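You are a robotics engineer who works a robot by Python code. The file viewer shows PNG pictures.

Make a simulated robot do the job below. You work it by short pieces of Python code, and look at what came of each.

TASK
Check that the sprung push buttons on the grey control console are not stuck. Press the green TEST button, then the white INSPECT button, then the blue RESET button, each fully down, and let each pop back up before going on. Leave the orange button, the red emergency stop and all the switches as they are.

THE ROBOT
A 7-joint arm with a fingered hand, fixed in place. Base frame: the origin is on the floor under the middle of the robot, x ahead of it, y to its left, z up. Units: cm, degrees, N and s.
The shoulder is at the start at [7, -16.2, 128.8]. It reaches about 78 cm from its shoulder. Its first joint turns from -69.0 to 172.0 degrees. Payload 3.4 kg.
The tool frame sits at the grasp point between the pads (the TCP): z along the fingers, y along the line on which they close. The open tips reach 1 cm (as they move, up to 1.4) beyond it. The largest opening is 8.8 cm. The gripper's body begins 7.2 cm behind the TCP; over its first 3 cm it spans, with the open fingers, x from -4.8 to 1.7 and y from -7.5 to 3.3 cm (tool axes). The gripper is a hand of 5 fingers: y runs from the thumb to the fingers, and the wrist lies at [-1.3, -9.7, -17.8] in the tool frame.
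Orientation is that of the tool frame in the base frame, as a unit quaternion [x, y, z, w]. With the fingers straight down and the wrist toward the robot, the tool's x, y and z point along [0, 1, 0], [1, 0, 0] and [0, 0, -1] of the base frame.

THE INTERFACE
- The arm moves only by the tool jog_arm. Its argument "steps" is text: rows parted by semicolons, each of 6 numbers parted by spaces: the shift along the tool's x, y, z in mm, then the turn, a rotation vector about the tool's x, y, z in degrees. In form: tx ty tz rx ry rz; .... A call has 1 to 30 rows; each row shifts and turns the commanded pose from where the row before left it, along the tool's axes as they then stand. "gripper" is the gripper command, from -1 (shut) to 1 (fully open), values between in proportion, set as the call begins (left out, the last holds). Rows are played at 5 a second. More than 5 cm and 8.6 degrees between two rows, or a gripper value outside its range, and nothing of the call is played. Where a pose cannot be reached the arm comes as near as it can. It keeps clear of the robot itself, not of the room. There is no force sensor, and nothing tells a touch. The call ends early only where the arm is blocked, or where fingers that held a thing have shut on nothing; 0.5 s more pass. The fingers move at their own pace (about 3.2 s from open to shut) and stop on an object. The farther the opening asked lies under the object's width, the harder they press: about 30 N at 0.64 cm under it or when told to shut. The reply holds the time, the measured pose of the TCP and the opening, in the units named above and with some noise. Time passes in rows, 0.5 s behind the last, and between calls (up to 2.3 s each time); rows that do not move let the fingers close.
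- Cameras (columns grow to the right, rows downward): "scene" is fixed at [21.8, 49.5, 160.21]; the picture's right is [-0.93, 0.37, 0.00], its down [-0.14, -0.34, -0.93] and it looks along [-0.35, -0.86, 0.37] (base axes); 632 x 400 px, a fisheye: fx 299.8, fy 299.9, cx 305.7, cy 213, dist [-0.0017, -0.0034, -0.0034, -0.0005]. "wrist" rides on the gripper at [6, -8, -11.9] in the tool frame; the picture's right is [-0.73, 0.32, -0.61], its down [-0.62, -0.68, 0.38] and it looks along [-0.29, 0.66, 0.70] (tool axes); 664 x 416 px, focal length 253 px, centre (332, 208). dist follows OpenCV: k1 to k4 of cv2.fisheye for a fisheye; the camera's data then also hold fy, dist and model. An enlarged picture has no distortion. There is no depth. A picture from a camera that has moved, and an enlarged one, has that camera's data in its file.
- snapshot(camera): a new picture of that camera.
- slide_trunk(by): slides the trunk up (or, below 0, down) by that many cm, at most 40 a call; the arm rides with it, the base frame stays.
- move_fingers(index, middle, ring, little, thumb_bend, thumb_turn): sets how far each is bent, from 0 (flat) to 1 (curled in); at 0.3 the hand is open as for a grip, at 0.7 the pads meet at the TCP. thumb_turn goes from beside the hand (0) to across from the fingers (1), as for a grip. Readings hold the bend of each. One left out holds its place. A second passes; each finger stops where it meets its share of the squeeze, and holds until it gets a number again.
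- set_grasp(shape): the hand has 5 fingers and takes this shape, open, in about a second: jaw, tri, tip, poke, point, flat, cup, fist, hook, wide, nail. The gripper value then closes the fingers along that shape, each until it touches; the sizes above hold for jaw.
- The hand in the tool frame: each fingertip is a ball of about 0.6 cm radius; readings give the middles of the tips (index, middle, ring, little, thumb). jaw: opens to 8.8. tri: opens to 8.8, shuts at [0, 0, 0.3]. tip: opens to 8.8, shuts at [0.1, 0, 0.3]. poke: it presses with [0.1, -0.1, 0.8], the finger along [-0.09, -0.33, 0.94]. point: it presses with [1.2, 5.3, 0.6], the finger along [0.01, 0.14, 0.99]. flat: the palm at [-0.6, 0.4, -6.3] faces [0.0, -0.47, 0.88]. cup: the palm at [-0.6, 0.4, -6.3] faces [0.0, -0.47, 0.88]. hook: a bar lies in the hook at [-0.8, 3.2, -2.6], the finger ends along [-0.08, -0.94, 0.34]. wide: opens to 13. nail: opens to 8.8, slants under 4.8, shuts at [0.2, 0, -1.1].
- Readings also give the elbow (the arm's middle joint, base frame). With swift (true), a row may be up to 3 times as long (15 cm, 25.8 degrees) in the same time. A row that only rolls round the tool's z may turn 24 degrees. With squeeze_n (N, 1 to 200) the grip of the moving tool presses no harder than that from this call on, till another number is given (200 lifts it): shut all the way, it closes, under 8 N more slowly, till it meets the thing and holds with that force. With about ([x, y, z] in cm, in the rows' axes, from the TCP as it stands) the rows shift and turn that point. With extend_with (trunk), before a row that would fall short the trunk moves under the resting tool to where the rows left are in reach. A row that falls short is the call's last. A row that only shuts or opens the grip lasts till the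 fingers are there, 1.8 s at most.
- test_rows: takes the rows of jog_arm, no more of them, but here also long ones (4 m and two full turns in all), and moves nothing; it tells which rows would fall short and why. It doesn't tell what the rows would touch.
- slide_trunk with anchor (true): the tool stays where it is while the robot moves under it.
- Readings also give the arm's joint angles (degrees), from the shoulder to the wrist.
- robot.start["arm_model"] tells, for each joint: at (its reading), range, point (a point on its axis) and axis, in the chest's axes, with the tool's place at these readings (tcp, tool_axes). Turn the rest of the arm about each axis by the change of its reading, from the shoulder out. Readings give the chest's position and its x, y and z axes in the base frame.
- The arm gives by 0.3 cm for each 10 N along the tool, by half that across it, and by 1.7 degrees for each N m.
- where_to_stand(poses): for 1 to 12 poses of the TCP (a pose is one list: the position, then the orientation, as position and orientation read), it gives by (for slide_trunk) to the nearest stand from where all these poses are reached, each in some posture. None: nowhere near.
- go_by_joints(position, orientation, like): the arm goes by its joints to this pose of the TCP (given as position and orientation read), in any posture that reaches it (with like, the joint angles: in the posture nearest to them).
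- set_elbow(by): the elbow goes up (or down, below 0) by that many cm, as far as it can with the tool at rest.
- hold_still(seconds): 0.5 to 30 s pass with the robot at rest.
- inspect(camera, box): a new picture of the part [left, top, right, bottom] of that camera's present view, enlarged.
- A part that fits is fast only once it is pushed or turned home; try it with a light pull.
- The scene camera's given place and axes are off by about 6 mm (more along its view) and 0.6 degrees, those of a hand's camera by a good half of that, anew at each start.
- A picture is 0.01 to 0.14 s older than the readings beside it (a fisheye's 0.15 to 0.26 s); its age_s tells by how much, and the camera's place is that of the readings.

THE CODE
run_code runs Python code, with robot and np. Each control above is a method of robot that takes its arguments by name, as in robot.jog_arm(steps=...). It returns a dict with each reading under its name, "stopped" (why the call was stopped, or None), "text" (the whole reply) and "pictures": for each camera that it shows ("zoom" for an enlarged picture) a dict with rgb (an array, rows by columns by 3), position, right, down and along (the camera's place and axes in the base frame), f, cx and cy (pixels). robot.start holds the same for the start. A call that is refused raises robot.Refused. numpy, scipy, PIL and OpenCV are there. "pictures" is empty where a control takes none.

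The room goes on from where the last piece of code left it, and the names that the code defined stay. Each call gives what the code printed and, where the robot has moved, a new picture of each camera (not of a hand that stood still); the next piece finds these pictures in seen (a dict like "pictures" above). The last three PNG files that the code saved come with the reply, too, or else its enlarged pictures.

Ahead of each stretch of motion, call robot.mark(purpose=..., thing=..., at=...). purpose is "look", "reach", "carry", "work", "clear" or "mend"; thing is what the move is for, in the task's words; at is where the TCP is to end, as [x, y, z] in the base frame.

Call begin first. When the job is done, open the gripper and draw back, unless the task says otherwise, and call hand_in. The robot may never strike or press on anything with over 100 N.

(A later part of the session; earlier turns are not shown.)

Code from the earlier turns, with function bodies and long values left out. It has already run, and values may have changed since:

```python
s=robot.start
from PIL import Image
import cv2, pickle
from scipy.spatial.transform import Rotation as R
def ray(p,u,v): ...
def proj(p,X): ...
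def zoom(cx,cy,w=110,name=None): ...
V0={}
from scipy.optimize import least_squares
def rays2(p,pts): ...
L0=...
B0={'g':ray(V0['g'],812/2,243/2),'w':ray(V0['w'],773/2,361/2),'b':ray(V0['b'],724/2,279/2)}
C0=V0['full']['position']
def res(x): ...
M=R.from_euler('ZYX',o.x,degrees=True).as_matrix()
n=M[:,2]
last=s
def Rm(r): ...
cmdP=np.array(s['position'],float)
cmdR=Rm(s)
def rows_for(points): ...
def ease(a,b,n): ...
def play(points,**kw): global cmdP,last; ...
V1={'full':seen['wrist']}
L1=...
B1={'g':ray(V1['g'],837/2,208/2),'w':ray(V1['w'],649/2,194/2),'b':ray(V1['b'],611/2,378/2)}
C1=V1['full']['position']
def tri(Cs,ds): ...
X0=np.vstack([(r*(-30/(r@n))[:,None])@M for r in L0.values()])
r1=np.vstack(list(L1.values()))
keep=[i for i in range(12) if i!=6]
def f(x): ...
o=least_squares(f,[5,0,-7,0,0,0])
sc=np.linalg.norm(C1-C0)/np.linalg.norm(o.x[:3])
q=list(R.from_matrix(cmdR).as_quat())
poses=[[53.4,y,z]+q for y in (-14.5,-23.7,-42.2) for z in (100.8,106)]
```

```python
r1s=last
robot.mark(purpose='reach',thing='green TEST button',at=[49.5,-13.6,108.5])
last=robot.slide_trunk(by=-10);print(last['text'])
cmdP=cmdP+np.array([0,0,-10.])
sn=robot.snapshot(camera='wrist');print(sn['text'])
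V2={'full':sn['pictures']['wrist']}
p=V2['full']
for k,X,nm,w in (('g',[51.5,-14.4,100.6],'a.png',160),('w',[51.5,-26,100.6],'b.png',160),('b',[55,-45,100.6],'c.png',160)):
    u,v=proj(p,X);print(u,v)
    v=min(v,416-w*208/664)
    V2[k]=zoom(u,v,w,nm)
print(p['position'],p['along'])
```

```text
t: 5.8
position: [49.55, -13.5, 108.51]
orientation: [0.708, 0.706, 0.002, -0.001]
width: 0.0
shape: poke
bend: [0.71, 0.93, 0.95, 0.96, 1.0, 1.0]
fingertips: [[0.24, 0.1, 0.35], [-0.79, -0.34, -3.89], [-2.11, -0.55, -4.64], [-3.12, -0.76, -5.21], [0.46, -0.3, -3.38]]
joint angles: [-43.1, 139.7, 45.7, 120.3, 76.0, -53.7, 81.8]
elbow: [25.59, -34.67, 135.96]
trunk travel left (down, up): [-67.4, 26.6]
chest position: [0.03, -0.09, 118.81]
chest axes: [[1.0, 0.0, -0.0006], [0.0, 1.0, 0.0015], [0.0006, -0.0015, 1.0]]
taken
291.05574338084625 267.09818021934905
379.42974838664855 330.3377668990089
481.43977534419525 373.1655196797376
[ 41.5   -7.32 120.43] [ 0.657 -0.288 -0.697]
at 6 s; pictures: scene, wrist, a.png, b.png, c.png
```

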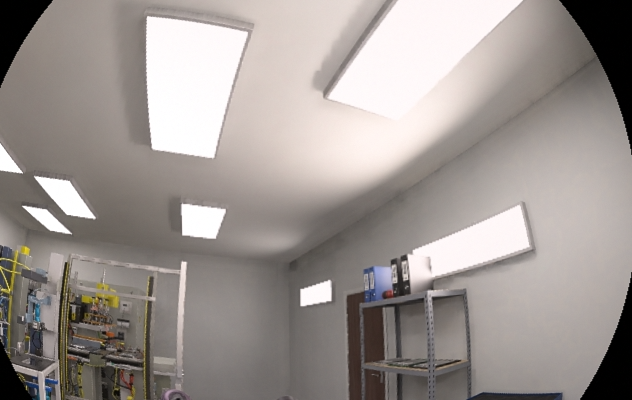

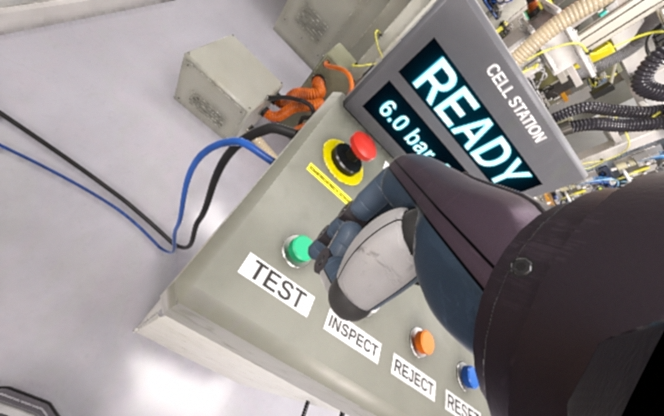

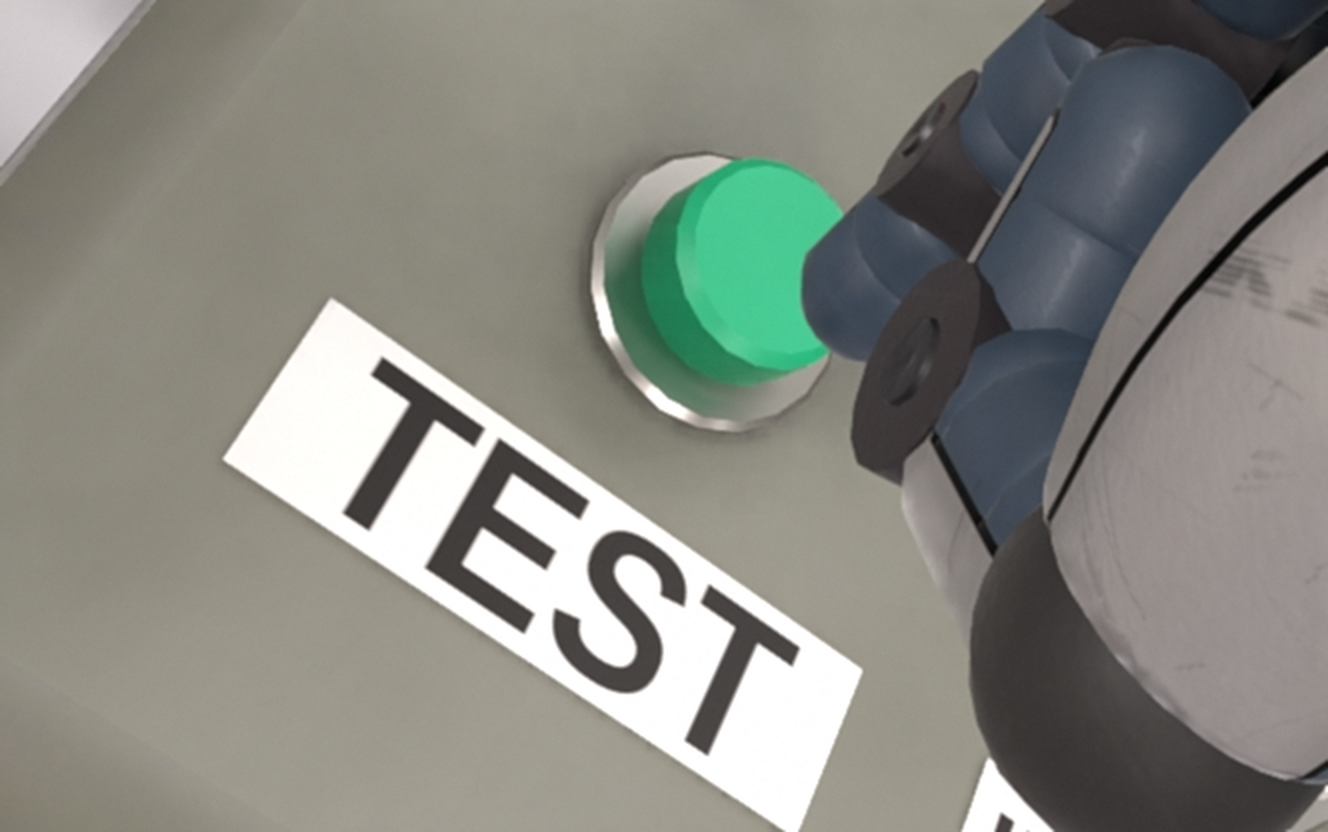

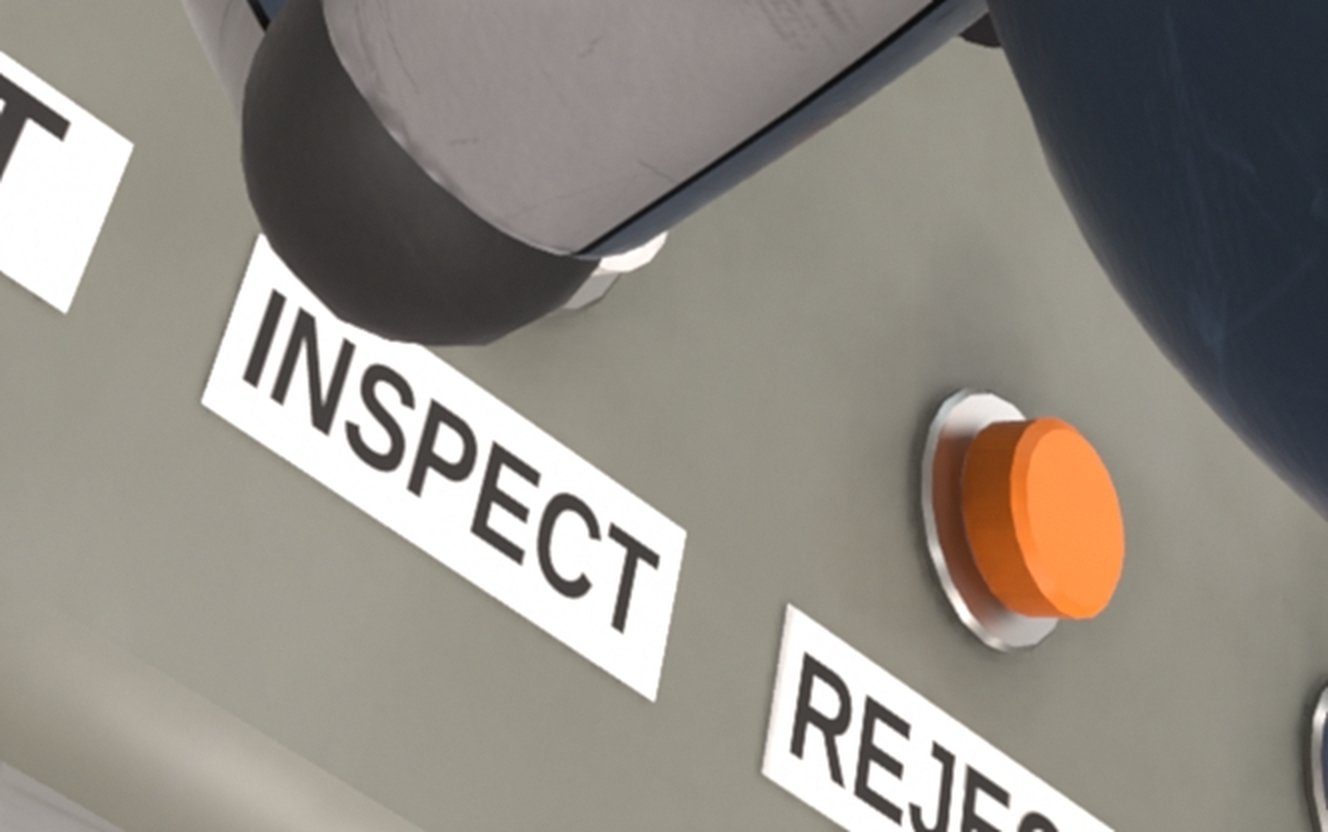

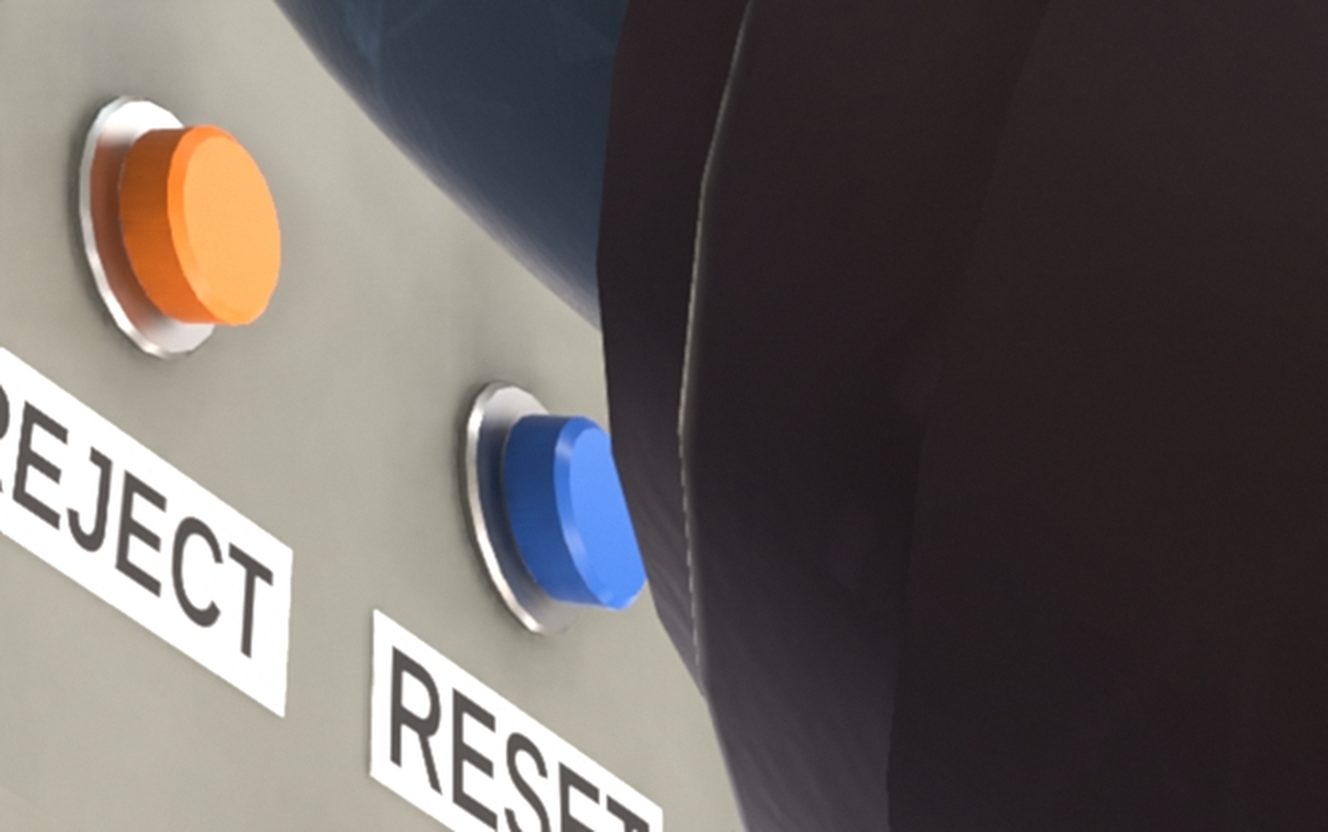

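```python
r2s=last
C2=V2['full']['position']
obs=[] # (view, name, ray)
def add(vi,p,d):
    for nm,(u,v) in d.items(): obs.append((vi,nm,ray(p,u/2,v/2)))
add(0,V0['g'],dict(T0=(410,271),T1=(896,602),T2=(817,737),T3=(308,403),I0=(1017,684),I3=(942,820),g=(812,243)))
add(0,V0['w'],dict(w=(774,361)))
add(0,V0['b'],dict(S0=(455,347),S1=(785,572),S2=(760,710),S3=(419,486),E0=(1017,13),E1=(1315,246),E2=(1305,364),E3=(999,128),J1=(362,284),J2=(323,423),b=(724,279)))
add(1,V1['g'],dict(T0=(352,262),T1=(935,634),T2=(844,814),T3=(225,437),I0=(1076,725),g=(837,208)))
add(1,V1['w'],dict(I1=(735,583),I2=(676,763),I3=(162,451),J0=(853,659),w=(649,194),o=(1193,567)))
add(1,V1['b'],dict(S0=(335,477),S1=(675,692),S3=(307,645),E0=(855,28),E1=(1147,253),E2=(1147,384),E3=(846,156),J1=(239,414),J2=(206,584),b=(611,378)))
add(2,V2['g'],dict(T0=(331,297),T1=(863,670),T3=(222,459),g=(772,262)))
add(2,V2['w'],dict(T2=(66,314),I1=(687,532),I2=(655,702),I3=(201,403),J0=(788,603),J3=(762,773),o=(1072,518)))
add(2,V2['b'],dict(J1=(292,550),J2=(284,717),S0=(374,609),S3=(370,775),S1=(661,810)))
cams=[V0['full'],V1['full'],V2['full']]
names=sorted({o[1] for o in obs})
Xi={}
for nm in names:
    oo=[o for o in obs if o[1]==nm]
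    if len(oo)>1:
        Xi[nm],e=tri([cams[o[0]]['position'] for o in oo],[o[2] for o in oo]);print(nm,Xi[nm],e)
def bundle():
    nms=list(Xi);nv=len(cams)
    def f(x):
        X=x[:3*len(nms)].reshape(-1,3);k=3*len(nms)
        dv=x[k:k+6*nv].reshape(nv,6);rc=x[-5:-2];zp,zb=x[-2:]
        out=[]
        for vi,nm,d in obs:
            if nm not in Xi: continue
            e=X[nms.index(nm)]-cams[vi]['position']-dv[vi,:3];e/=np.linalg.norm(e)
            out+=list((R.from_rotvec(np.radians(rc+dv[vi,3:])).apply(d)-e)/(0.0004 if len(nm)>1 else 0.0008))
        out+=list(dv[:,:3].ravel()/0.05)+list(dv[:,3:].ravel()/0.12)+list(rc/0.35)
        out+=[(X[i,2]-(zp if len(nm)>1 else zb))/0.01 for i,nm in enumerate(nms)]
        return np.array(out)
    x0=np.r_[np.ravel([Xi[k] for k in nms]),np.zeros(6*nv+3),100.4,101.8]
    o=least_squares(f,x0);x=o.x;k=3*len(nms)
    print('rms',np.sqrt(np.mean(o.fun**2)),'dv',x[k:k+6*nv].reshape(nv,6),'rc',x[-5:-2],'z',x[-2:])
    return dict(zip(nms,x[:k].reshape(-1,3))),x[-5:-2],x[k:k+6*nv].reshape(nv,6)
XB,rc,dv=bundle()
for k in XB: print(k,XB[k])
def overlay(p,r,name,extra=()):
    im=cv2.resize(p['rgb'],(1328,832),interpolation=cv2.INTER_CUBIC)
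    for t in r['fingertips']:
        X=np.array(r['position'])+Rm(r)@np.array(t);u=proj(p,X)*2
        rad=0.6/((X-p['position'])@p['along'])*p['f']*2
        cv2.circle(im,tuple(int(a) for a in u),int(rad),(255,0,0),1);cv2.circle(im,tuple(int(a) for a in u),3,(255,0,0),-1)
    for X in extra:
        u=proj(p,X)*2;cv2.circle(im,tuple(int(a) for a in u),2,(255,255,0),-1)
    Image.fromarray(im).save(name)
overlay(V2['g'],last,'a.png');overlay(V0['e'],s,'b.png');overlay(V0['z2'],s,'c.png')
```

```text
E0 [ 61.268 -48.456 100.662] [0.048, 0.048]
E1 [ 61.285 -57.087 100.627] [0.052, 0.052]
E2 [ 59.192 -57.214 100.516] [0.044, 0.044]
E3 [ 59.242 -48.597 100.521] [0.035, 0.035]
I0 [ 50.617 -19.858 100.798] [0.03, 0.03]
I1 [ 51.201 -28.299  98.921] [0.013, 0.013]
I2 [ 49.153 -28.278  98.937] [0.015, 0.015]
I3 [ 48.971 -20.228  99.712] [0.084, 0.101, 0.076]
J0 [ 51.189 -30.3    98.923] [0.015, 0.015]
J1 [ 51.002 -37.179  99.509] [0.109, 0.133, 0.089]
J2 [ 49.004 -37.173  99.508] [0.102, 0.128, 0.085]
S0 [ 50.998 -39.173  99.475] [0.12, 0.137, 0.096]
S1 [ 51.001 -46.651  99.428] [0.12, 0.14, 0.101]
S3 [ 49.009 -39.173  99.471] [0.109, 0.133, 0.093]
T0 [ 51.021 -10.837  99.636] [0.103, 0.077, 0.074]
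T1 [ 50.977 -18.267  99.69 ] [0.094, 0.094, 0.081]
T2 [ 48.969 -18.251  99.745] [0.087, 0.102, 0.08]
T3 [ 48.971 -10.818  99.79 ] [0.085, 0.079, 0.072]
b [ 53.336 -41.873 101.839] [0.009, 0.009]
g [ 53.809 -14.581 100.862] [0.116, 0.093, 0.078]
o [ 53.97  -34.051 100.368] [0.016, 0.016]
w [ 53.232 -23.407 102.162] [0.028, 0.028]
rms 0.2439099066783167 dv [[-0.013 -0.022  0.026 -0.031  0.068 -0.087]
 [-0.006  0.019 -0.055  0.054 -0.016  0.098]
 [ 0.019  0.003  0.03  -0.05  -0.048 -0.023]] rc [-0.228  0.035 -0.105] z [ 99.429 100.812]
E0 [ 62.058 -50.281  99.429]
E1 [ 62.059 -59.255  99.429]
E2 [ 59.814 -59.219  99.429]
E3 [ 59.864 -50.249  99.429]
I0 [ 51.04  -20.526  99.429]
I1 [ 51.019 -28.046  99.429]
I2 [ 49.011 -28.036  99.429]
I3 [ 49.027 -20.52   99.429]
J0 [ 51.008 -30.024  99.429]
J1 [ 50.996 -37.528  99.43 ]
J2 [ 48.985 -37.519  99.429]
S0 [ 50.977 -39.506  99.429]
S1 [ 50.96  -47.006  99.429]
S3 [ 48.976 -39.501  99.428]
T0 [ 51.073 -11.01   99.429]
T1 [ 51.048 -18.53   99.429]
T2 [ 49.036 -18.53   99.429]
T3 [ 49.058 -11.004  99.428]
b [ 53.742 -43.229 100.812]
g [ 53.808 -14.749 100.812]
o [ 53.767 -33.769 100.812]
w [ 53.786 -24.25  100.812]
at 6 s; pictures: a.png, b.png, c.png
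```

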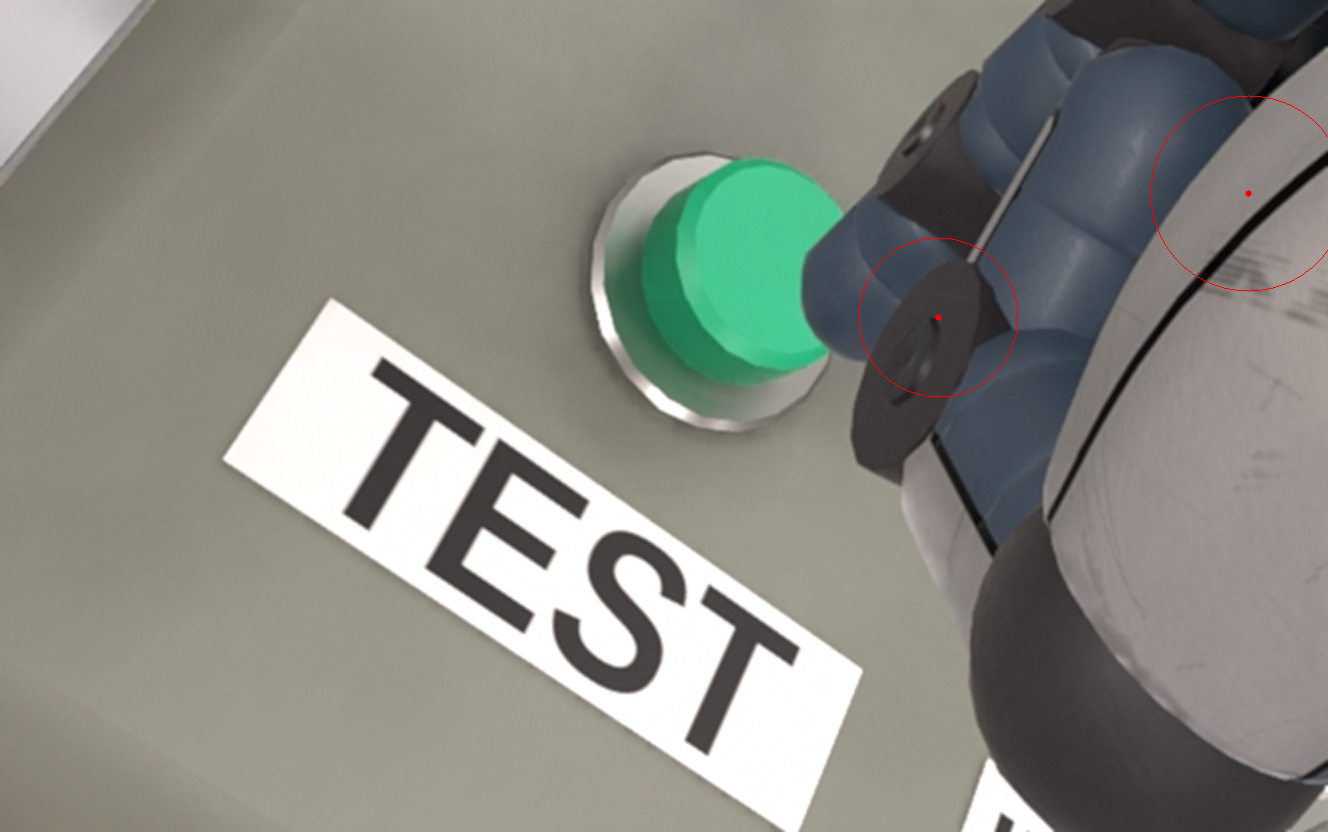

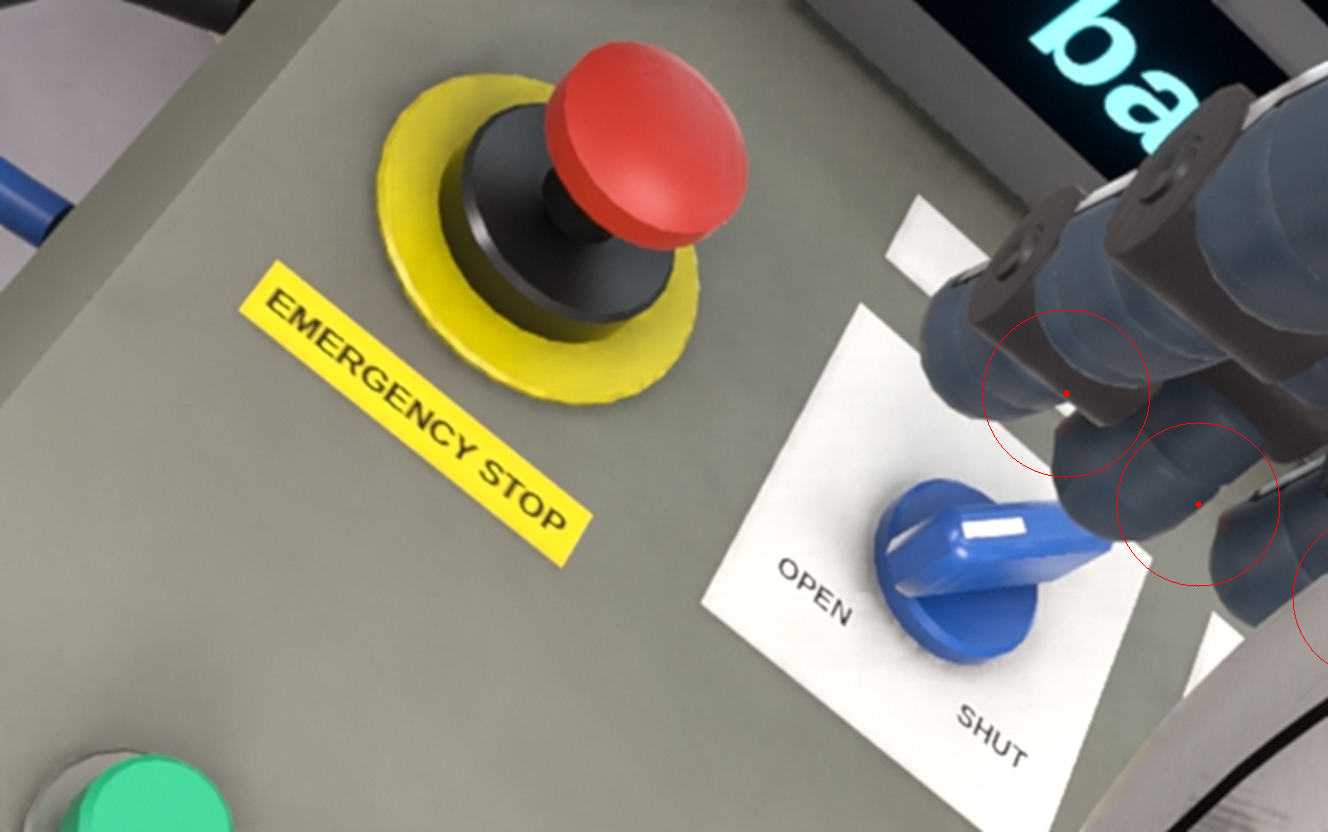

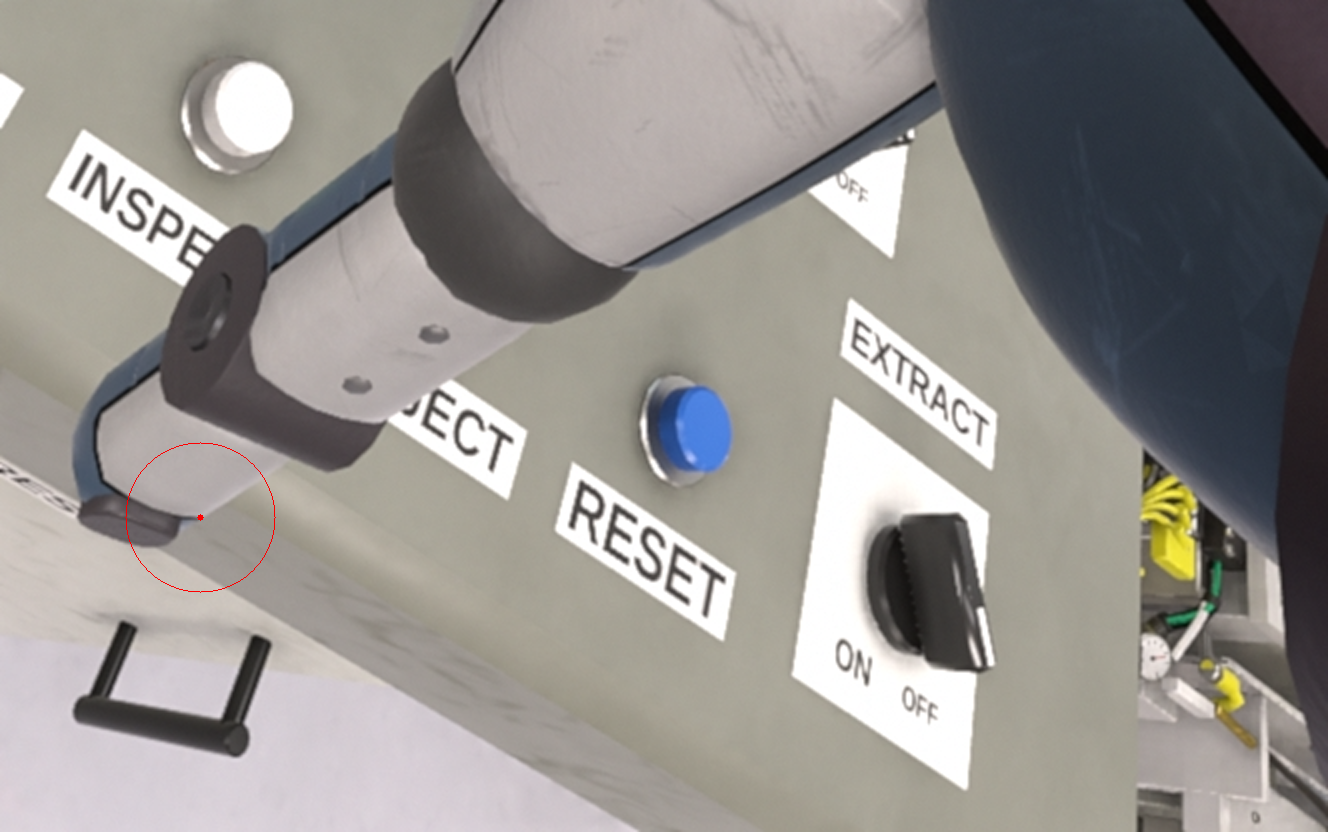

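```python
tips=[(V2['g'],r2s,0,(878,284)),(V0['e'],s,0,(1001,340)),(V0['e'],s,1,(1131,462)),(V0['e'],s,2,(1288,553)),(V0['z2'],s,4,(147,458))]
Rc=R.from_rotvec(np.radians(rc))
def f(t):
    out=[]
    for p,r,i,(u,v) in tips:
        X=np.array(r['position'])+Rm(r)@np.array(r['fingertips'][i])
        d=Rc.apply(ray(p,u/2,v/2));e=X-p['position']-t
        out+=list(e-d*(e@d))
    return np.array(out)
o=least_squares(f,[0,0,0]);tc=o.x;print(tc,o.fun.reshape(-1,3),np.sqrt(np.diag(np.linalg.inv(o.jac.T@o.jac)))*0.05)
for p,r in ((V0['full'],s),(V1['full'],r1s),(V2['full'],r2s)): print(Rm(r).T@(p['position']-r['position']),Rm(r).T@p['along'])
BT={k:XB[k]+tc for k in 'gwob'};print(BT,'panel',XB['T0'][2]+tc[2])
# draw a button model over the picture
def model(p,vi,X,name,circles):
    im=cv2.resize(p['rgb'],(1328,832),interpolation=cv2.INTER_CUBIC)
    Rv=R.from_rotvec(np.radians(rc+dv[vi,3:]))
    for rad,dz in circles:
        for a in np.linspace(0,2*np.pi,60):
            Y=X+np.array([rad*np.cos(a),rad*np.sin(a),dz])
            u=proj(p,p['position']+Rv.inv().apply(Y-p['position']-dv[vi,:3]))*2
            cv2.circle(im,tuple(int(round(a)) for a in u),1,(255,0,255),-1)
    Image.fromarray(im).save(name)
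cs=[(1.2,-0.12),(1.2,-1.1),(1.7,-1.38)]
model(V2['g'],2,XB['g'],'a.png',cs);model(V2['b'],2,XB['o'],'b.png',cs)
```

```text
[-0.222 -0.4    0.36 ] [[ 0.075  0.077  0.015]
 [-0.061 -0.023 -0.055]
 [-0.006  0.019 -0.017]
 [ 0.014 -0.066  0.059]
 [-0.021 -0.007 -0.002]] [0.064 0.044 0.08 ]
[  6.181  -7.814 -11.875] [-0.288  0.658  0.696]
[  6.168  -7.941 -11.885] [-0.29   0.656  0.697]
[  6.208  -8.051 -11.905] [-0.289  0.657  0.696]
{'g': array([ 53.586, -15.149, 101.172]), 'w': array([ 53.565, -24.65 , 101.172]), 'o': array([ 53.545, -34.169, 101.172]), 'b': array([ 53.52 , -43.629, 101.172])} panel 99.78885493340941
at 6 s; pictures: a.png, b.png
```

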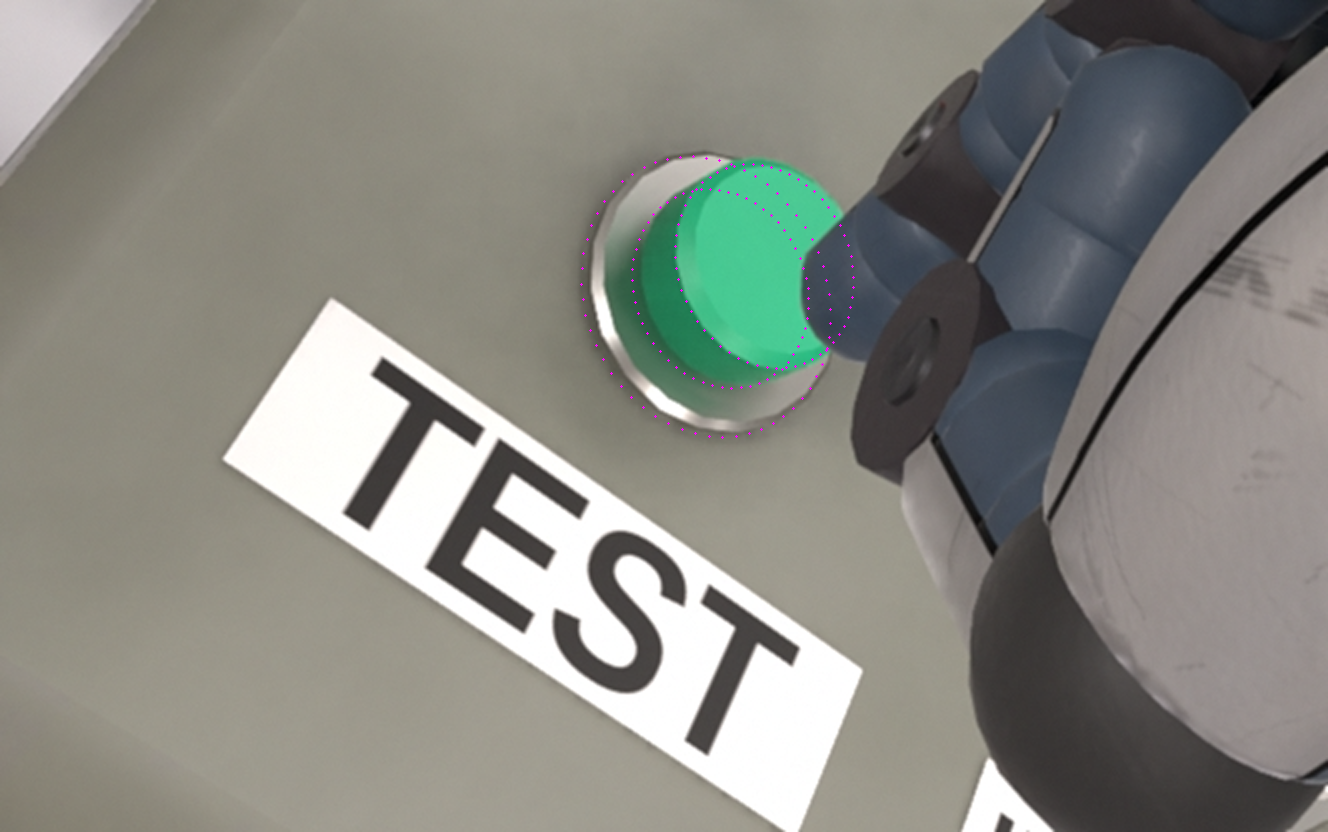

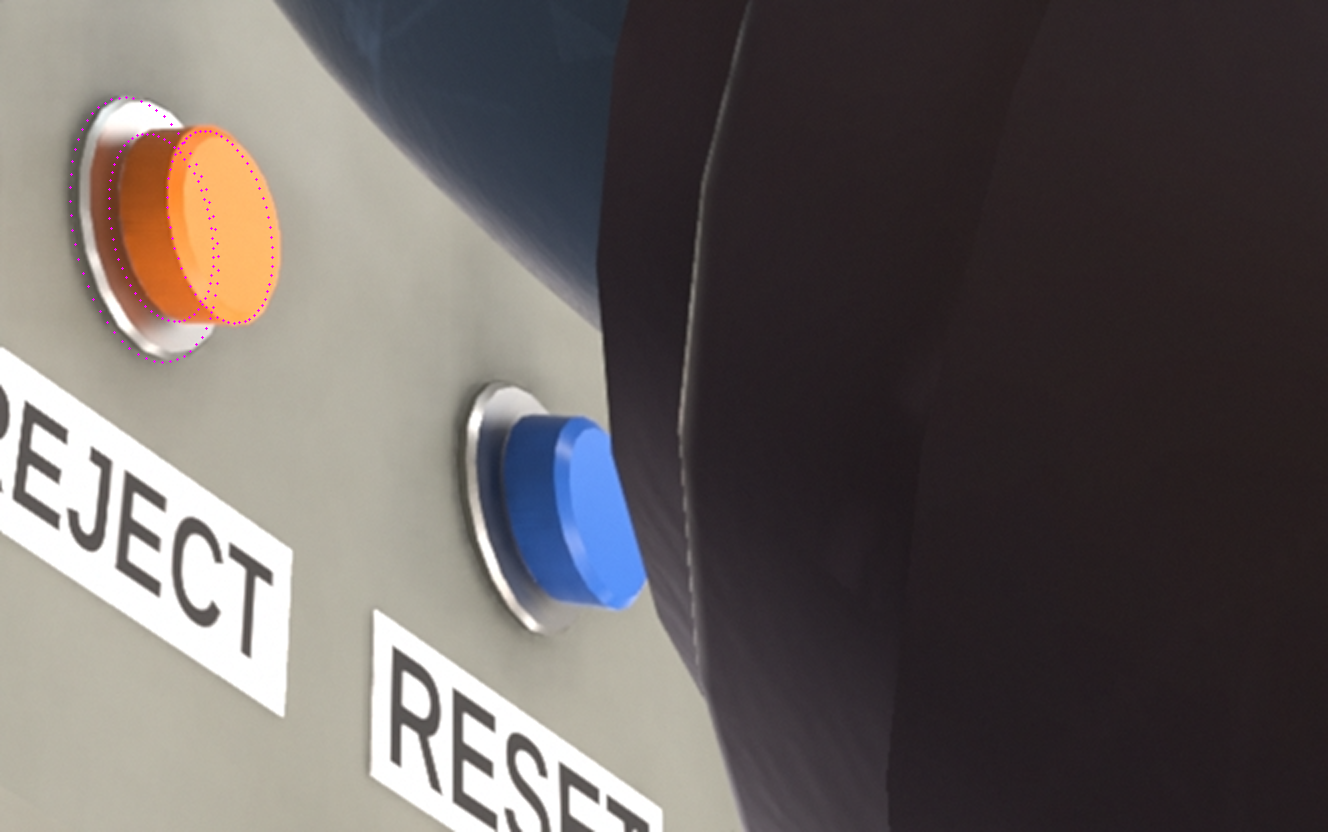

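```python
cmdP=np.array([49.52,-13.5,108.5])
off=cmdR@np.array(last['fingertips'][0])+np.array([0,0,-0.6])
def touch(k): return BT[k]-off
def bez(P,n):
    from math import comb
    P=np.array(P,float);m=len(P)-1
    t=np.linspace(0,1,400)[:,None]
    c=sum(comb(m,i)*t**i*(1-t)**(m-i)*P[i] for i in range(m+1))
    L=np.r_[0,np.cumsum(np.linalg.norm(np.diff(c,axis=0),axis=1))]
    w=(1-np.cos(np.pi*np.arange(1,n+1)/n))/2*L[-1]
    return [np.array([np.interp(a,L,c[:,j]) for j in range(3)]) for a in w]
up=np.array([0,0,1.])
h=touch('g')+0.7*up
robot.mark(purpose='reach',thing='green TEST button',at=h.tolist())
play(bez([cmdP,h+2.5*up,h],6))
def near(name):
    return zoom(305,270,150,name)
Hg=near('a.png');rHg=last
def cproj(p,X): return proj(p,p['position']+Rc.inv().apply(X-tc-p['position']))
def model2(p,X,name,circles):
    im=cv2.resize(p['rgb'],(1328,832),interpolation=cv2.INTER_CUBIC)
    for rad,dz in circles:
        for a in np.linspace(0,2*np.pi,60):
            u=cproj(p,X+np.array([rad*np.cos(a),rad*np.sin(a),dz]))*2
            cv2.circle(im,tuple(int(round(a)) for a in u),1,(255,0,255),-1)
    for k in XB:
        if len(k)>1:
            u=cproj(p,XB[k]+tc)*2
            if abs(u).max()<3000: cv2.circle(im,tuple(int(round(a)) for a in u),2,(255,0,0),-1)
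    Image.fromarray(im).save(name)
cs=[(1.22,-0.12),(1.22,-0.96),(1.65,-1.3)]
model2(Hg,BT['g'],'a.png',cs)
```

```text
t: 7.4
position: [53.58, -15.3, 102.9]
orientation: [0.708, 0.706, 0.002, -0.001]
width: 0.0
shape: poke
bend: [0.71, 0.93, 0.95, 0.96, 1.0, 1.0]
fingertips: [[0.24, 0.1, 0.35], [-0.79, -0.34, -3.89], [-2.11, -0.55, -4.64], [-3.12, -0.76, -5.21], [0.46, -0.3, -3.38]]
joint angles: [-52.9, 140.9, 42.7, 112.1, 67.8, -47.1, 81.9]
elbow: [28.33, -34.02, 132.42]
joints allow a turn about the tool's z of: [40.0, -30.0]
trunk travel left (down, up): [-67.4, 26.6]
chest position: [0.06, -0.11, 118.8]
chest axes: [[1.0, 0.0, -0.0009], [0.0, 1.0, 0.0017], [0.0009, -0.0017, 1.0]]
stopped None cmd [ 53.484 -15.39  102.821]
at 7 s; pictures: scene, wrist, a.png
```

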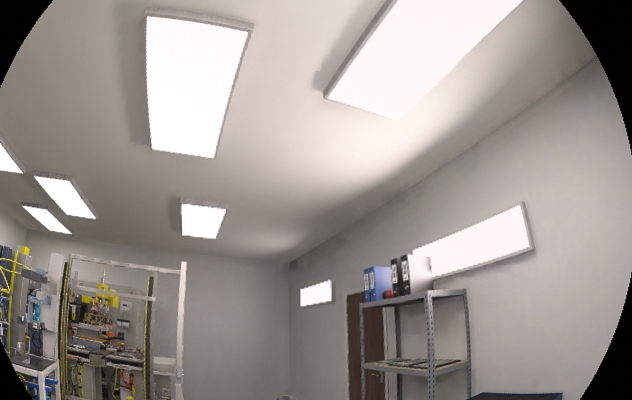

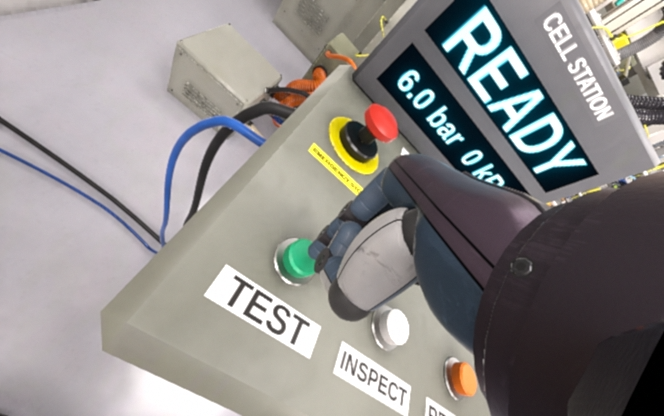

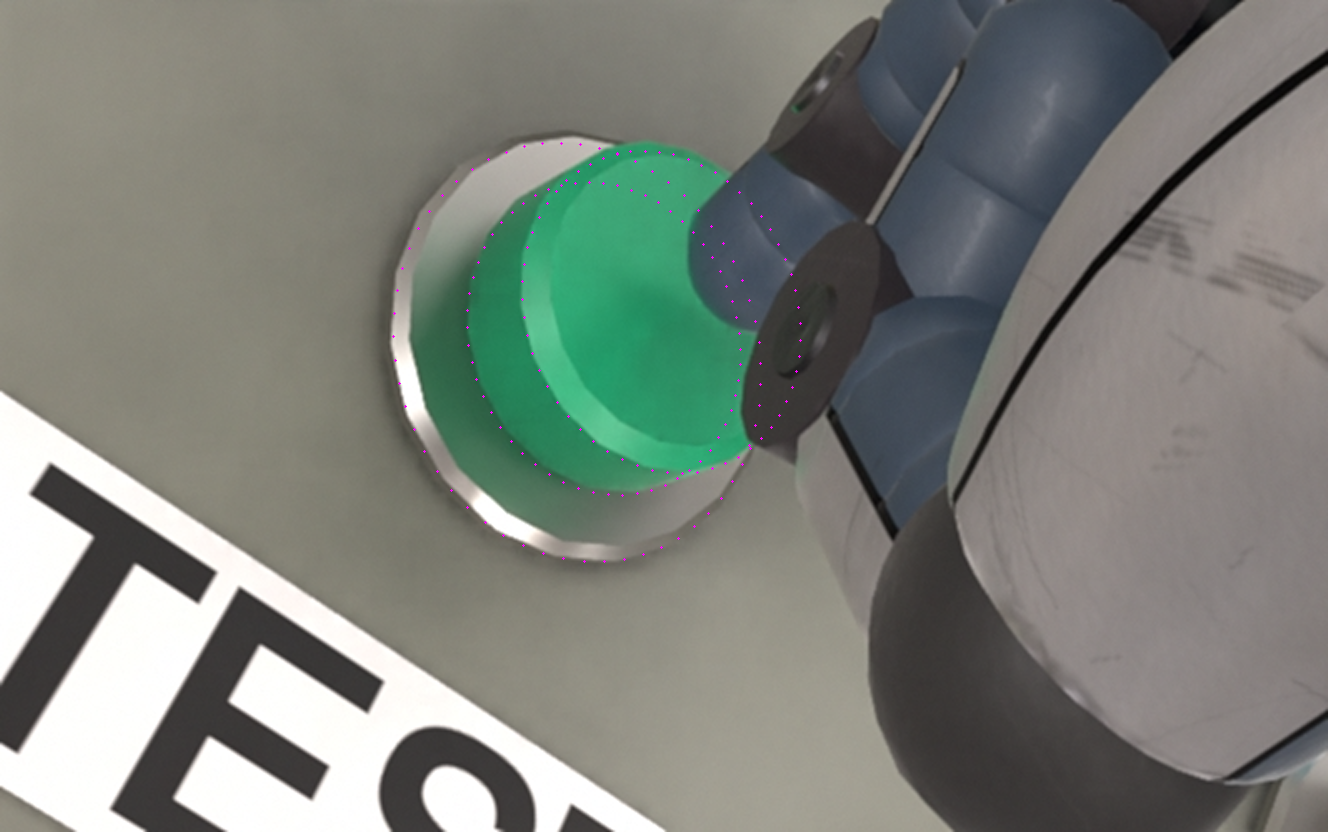

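```python
cmdP=cmdP+np.array([0.07,0.07,0.06])   # the commanded pose as the readings show it
g=touch('g')-1.0*up
robot.mark(purpose='work',thing='green TEST button',at=g.tolist())
play(ease(cmdP,g,5))
Pg=near('a.png');rPg=last
model2(Pg,BT['g'],'b.png',cs)
```

```text
t: 8.9
position: [53.41, -15.15, 101.76]
orientation: [0.707, 0.707, 0.006, 0.001]
width: 0.0
shape: poke
bend: [0.71, 0.93, 0.95, 0.96, 1.0, 1.0]
fingertips: [[0.17, -0.08, 0.19], [-0.79, -0.34, -3.89], [-2.11, -0.55, -4.64], [-3.12, -0.76, -5.21], [0.46, -0.3, -3.38]]
joint angles: [-54.6, 140.7, 42.3, 112.4, 64.3, -46.4, 84.4]
elbow: [28.8, -34.54, 131.7]
joints allow a turn about the tool's z of: [40.0, -30.0]
trunk travel left (down, up): [-67.4, 26.6]
chest position: [0.08, -0.18, 118.81]
chest axes: [[1.0, 0.0001, 0.0004], [-0.0001, 1.0, 0.0011], [-0.0004, -0.0011, 1.0]]
stopped None cmd [ 53.484 -15.39  101.121]
at 9 s; pictures: scene, wrist, a.png, b.png
```

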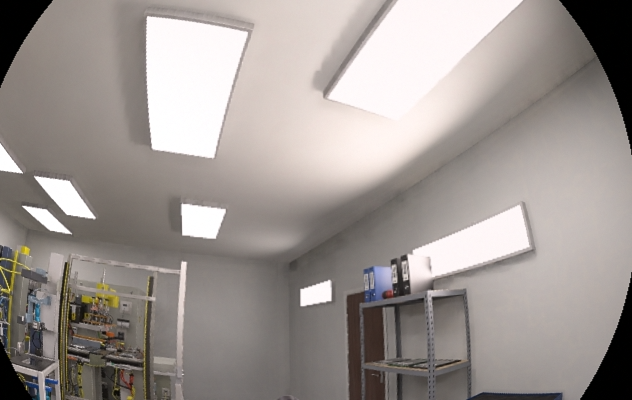

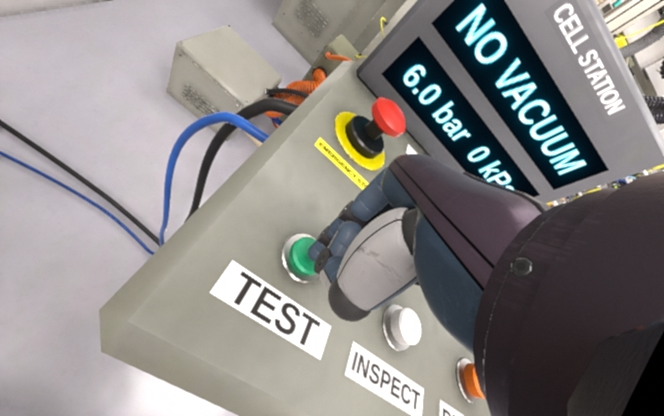

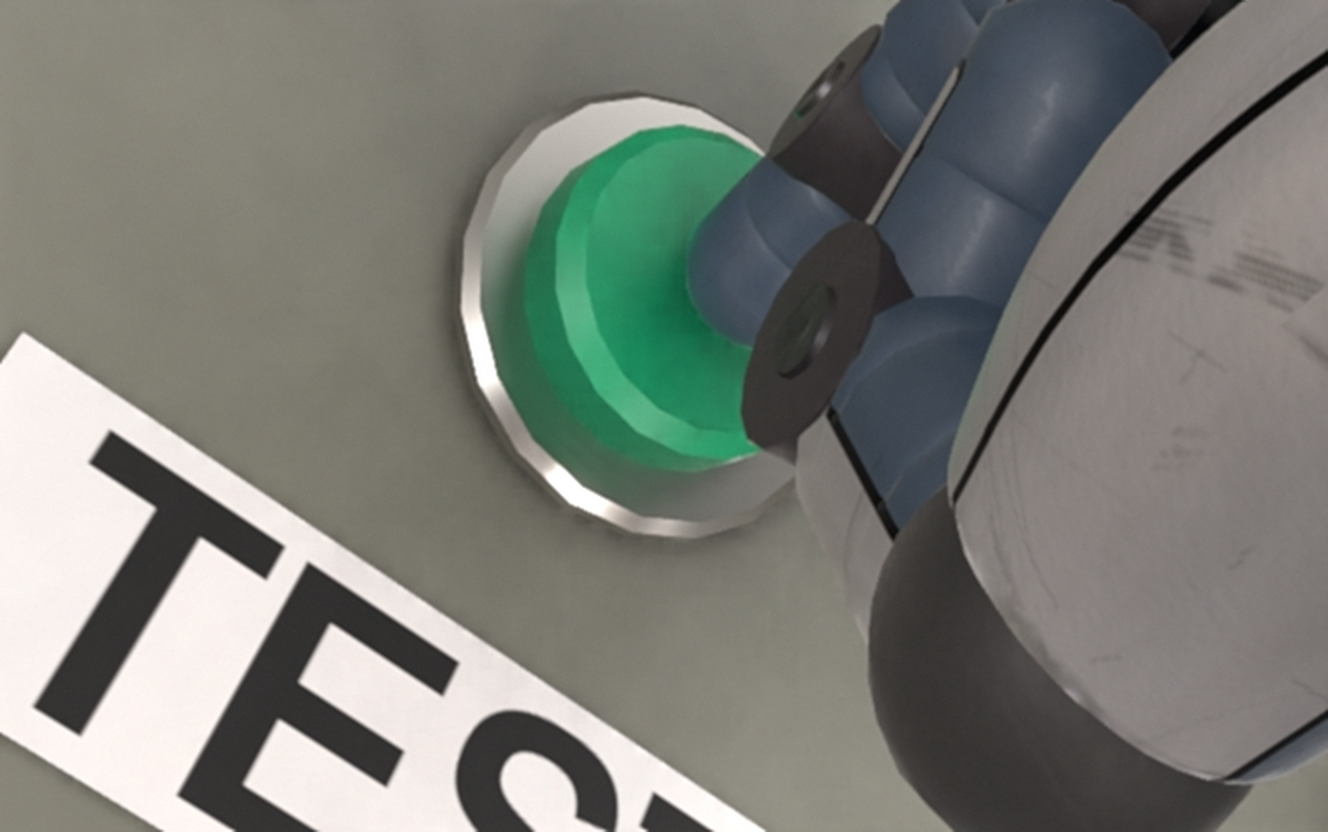

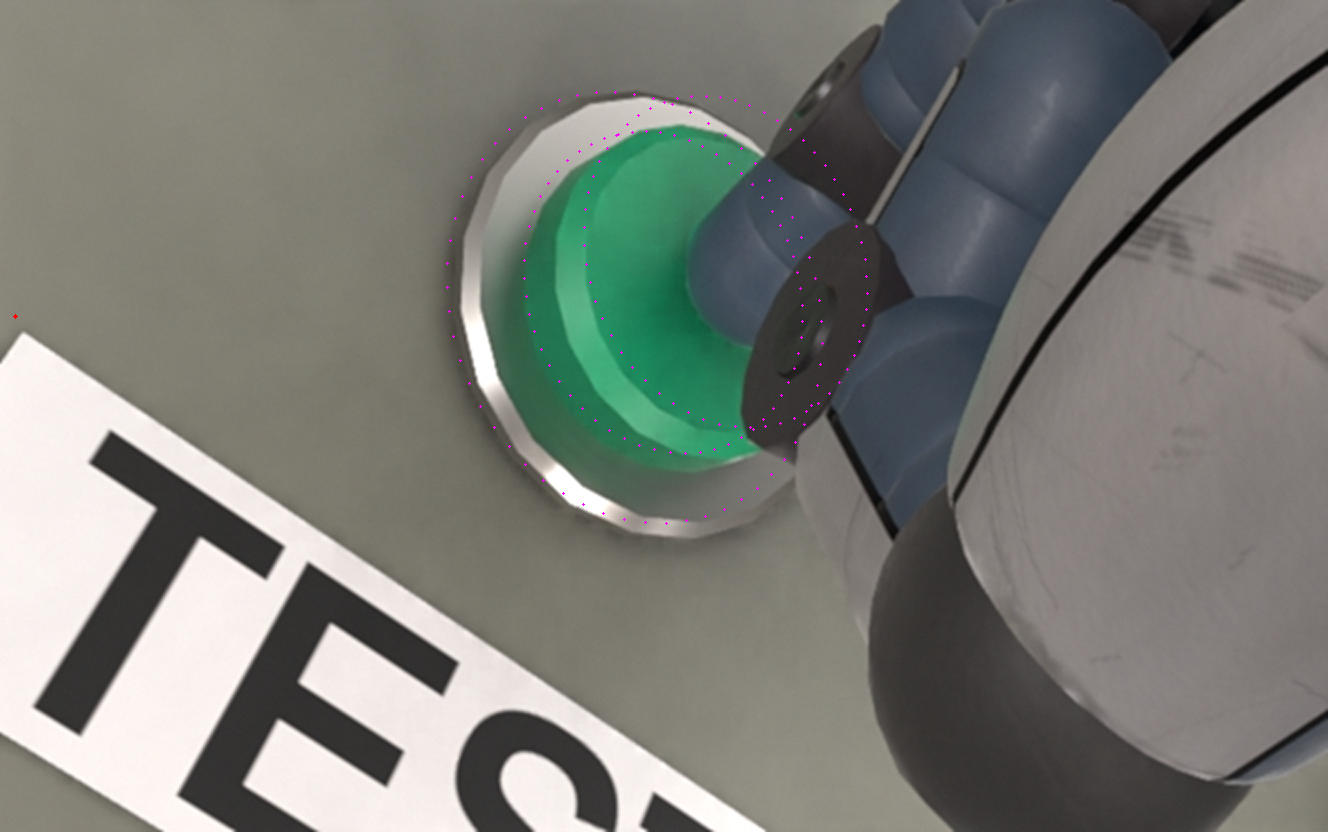

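```python
g=touch('g')-1.25*up
robot.mark(purpose='work',thing='green TEST button',at=g.tolist())
play(ease(cmdP,g,2))
Pg2=near('a.png');rPg2=last
ims=[cv2.resize(p['rgb'][30:300,180:420],None,fx=2.6,fy=2.6,interpolation=cv2.INTER_CUBIC) for p in (Hg,Pg,Pg2)]
Image.fromarray(np.hstack(ims)).save('b.png')
```

```text
t: 9.9
position: [53.41, -15.16, 101.73]
orientation: [0.707, 0.707, 0.008, 0.002]
width: 0.0
shape: poke
bend: [0.71, 0.93, 0.95, 0.96, 1.0, 1.0]
fingertips: [[0.17, -0.08, 0.19], [-0.79, -0.34, -3.89], [-2.11, -0.55, -4.64], [-3.12, -0.76, -5.21], [0.46, -0.3, -3.38]]
joint angles: [-54.8, 140.5, 42.3, 112.4, 63.8, -46.2, 84.7]
elbow: [28.75, -34.43, 131.58]
joints allow a turn about the tool's z of: [40.0, -30.0]
trunk travel left (down, up): [-67.4, 26.6]
chest position: [-0.15, -0.06, 118.97]
chest axes: [[1.0, 0.0, 0.0011], [0.0, 1.0, 0.0009], [-0.0011, -0.0009, 1.0]]
stopped None cmd [ 53.484 -15.39  100.871]
at 10 s; pictures: scene, wrist, a.png, b.png
```

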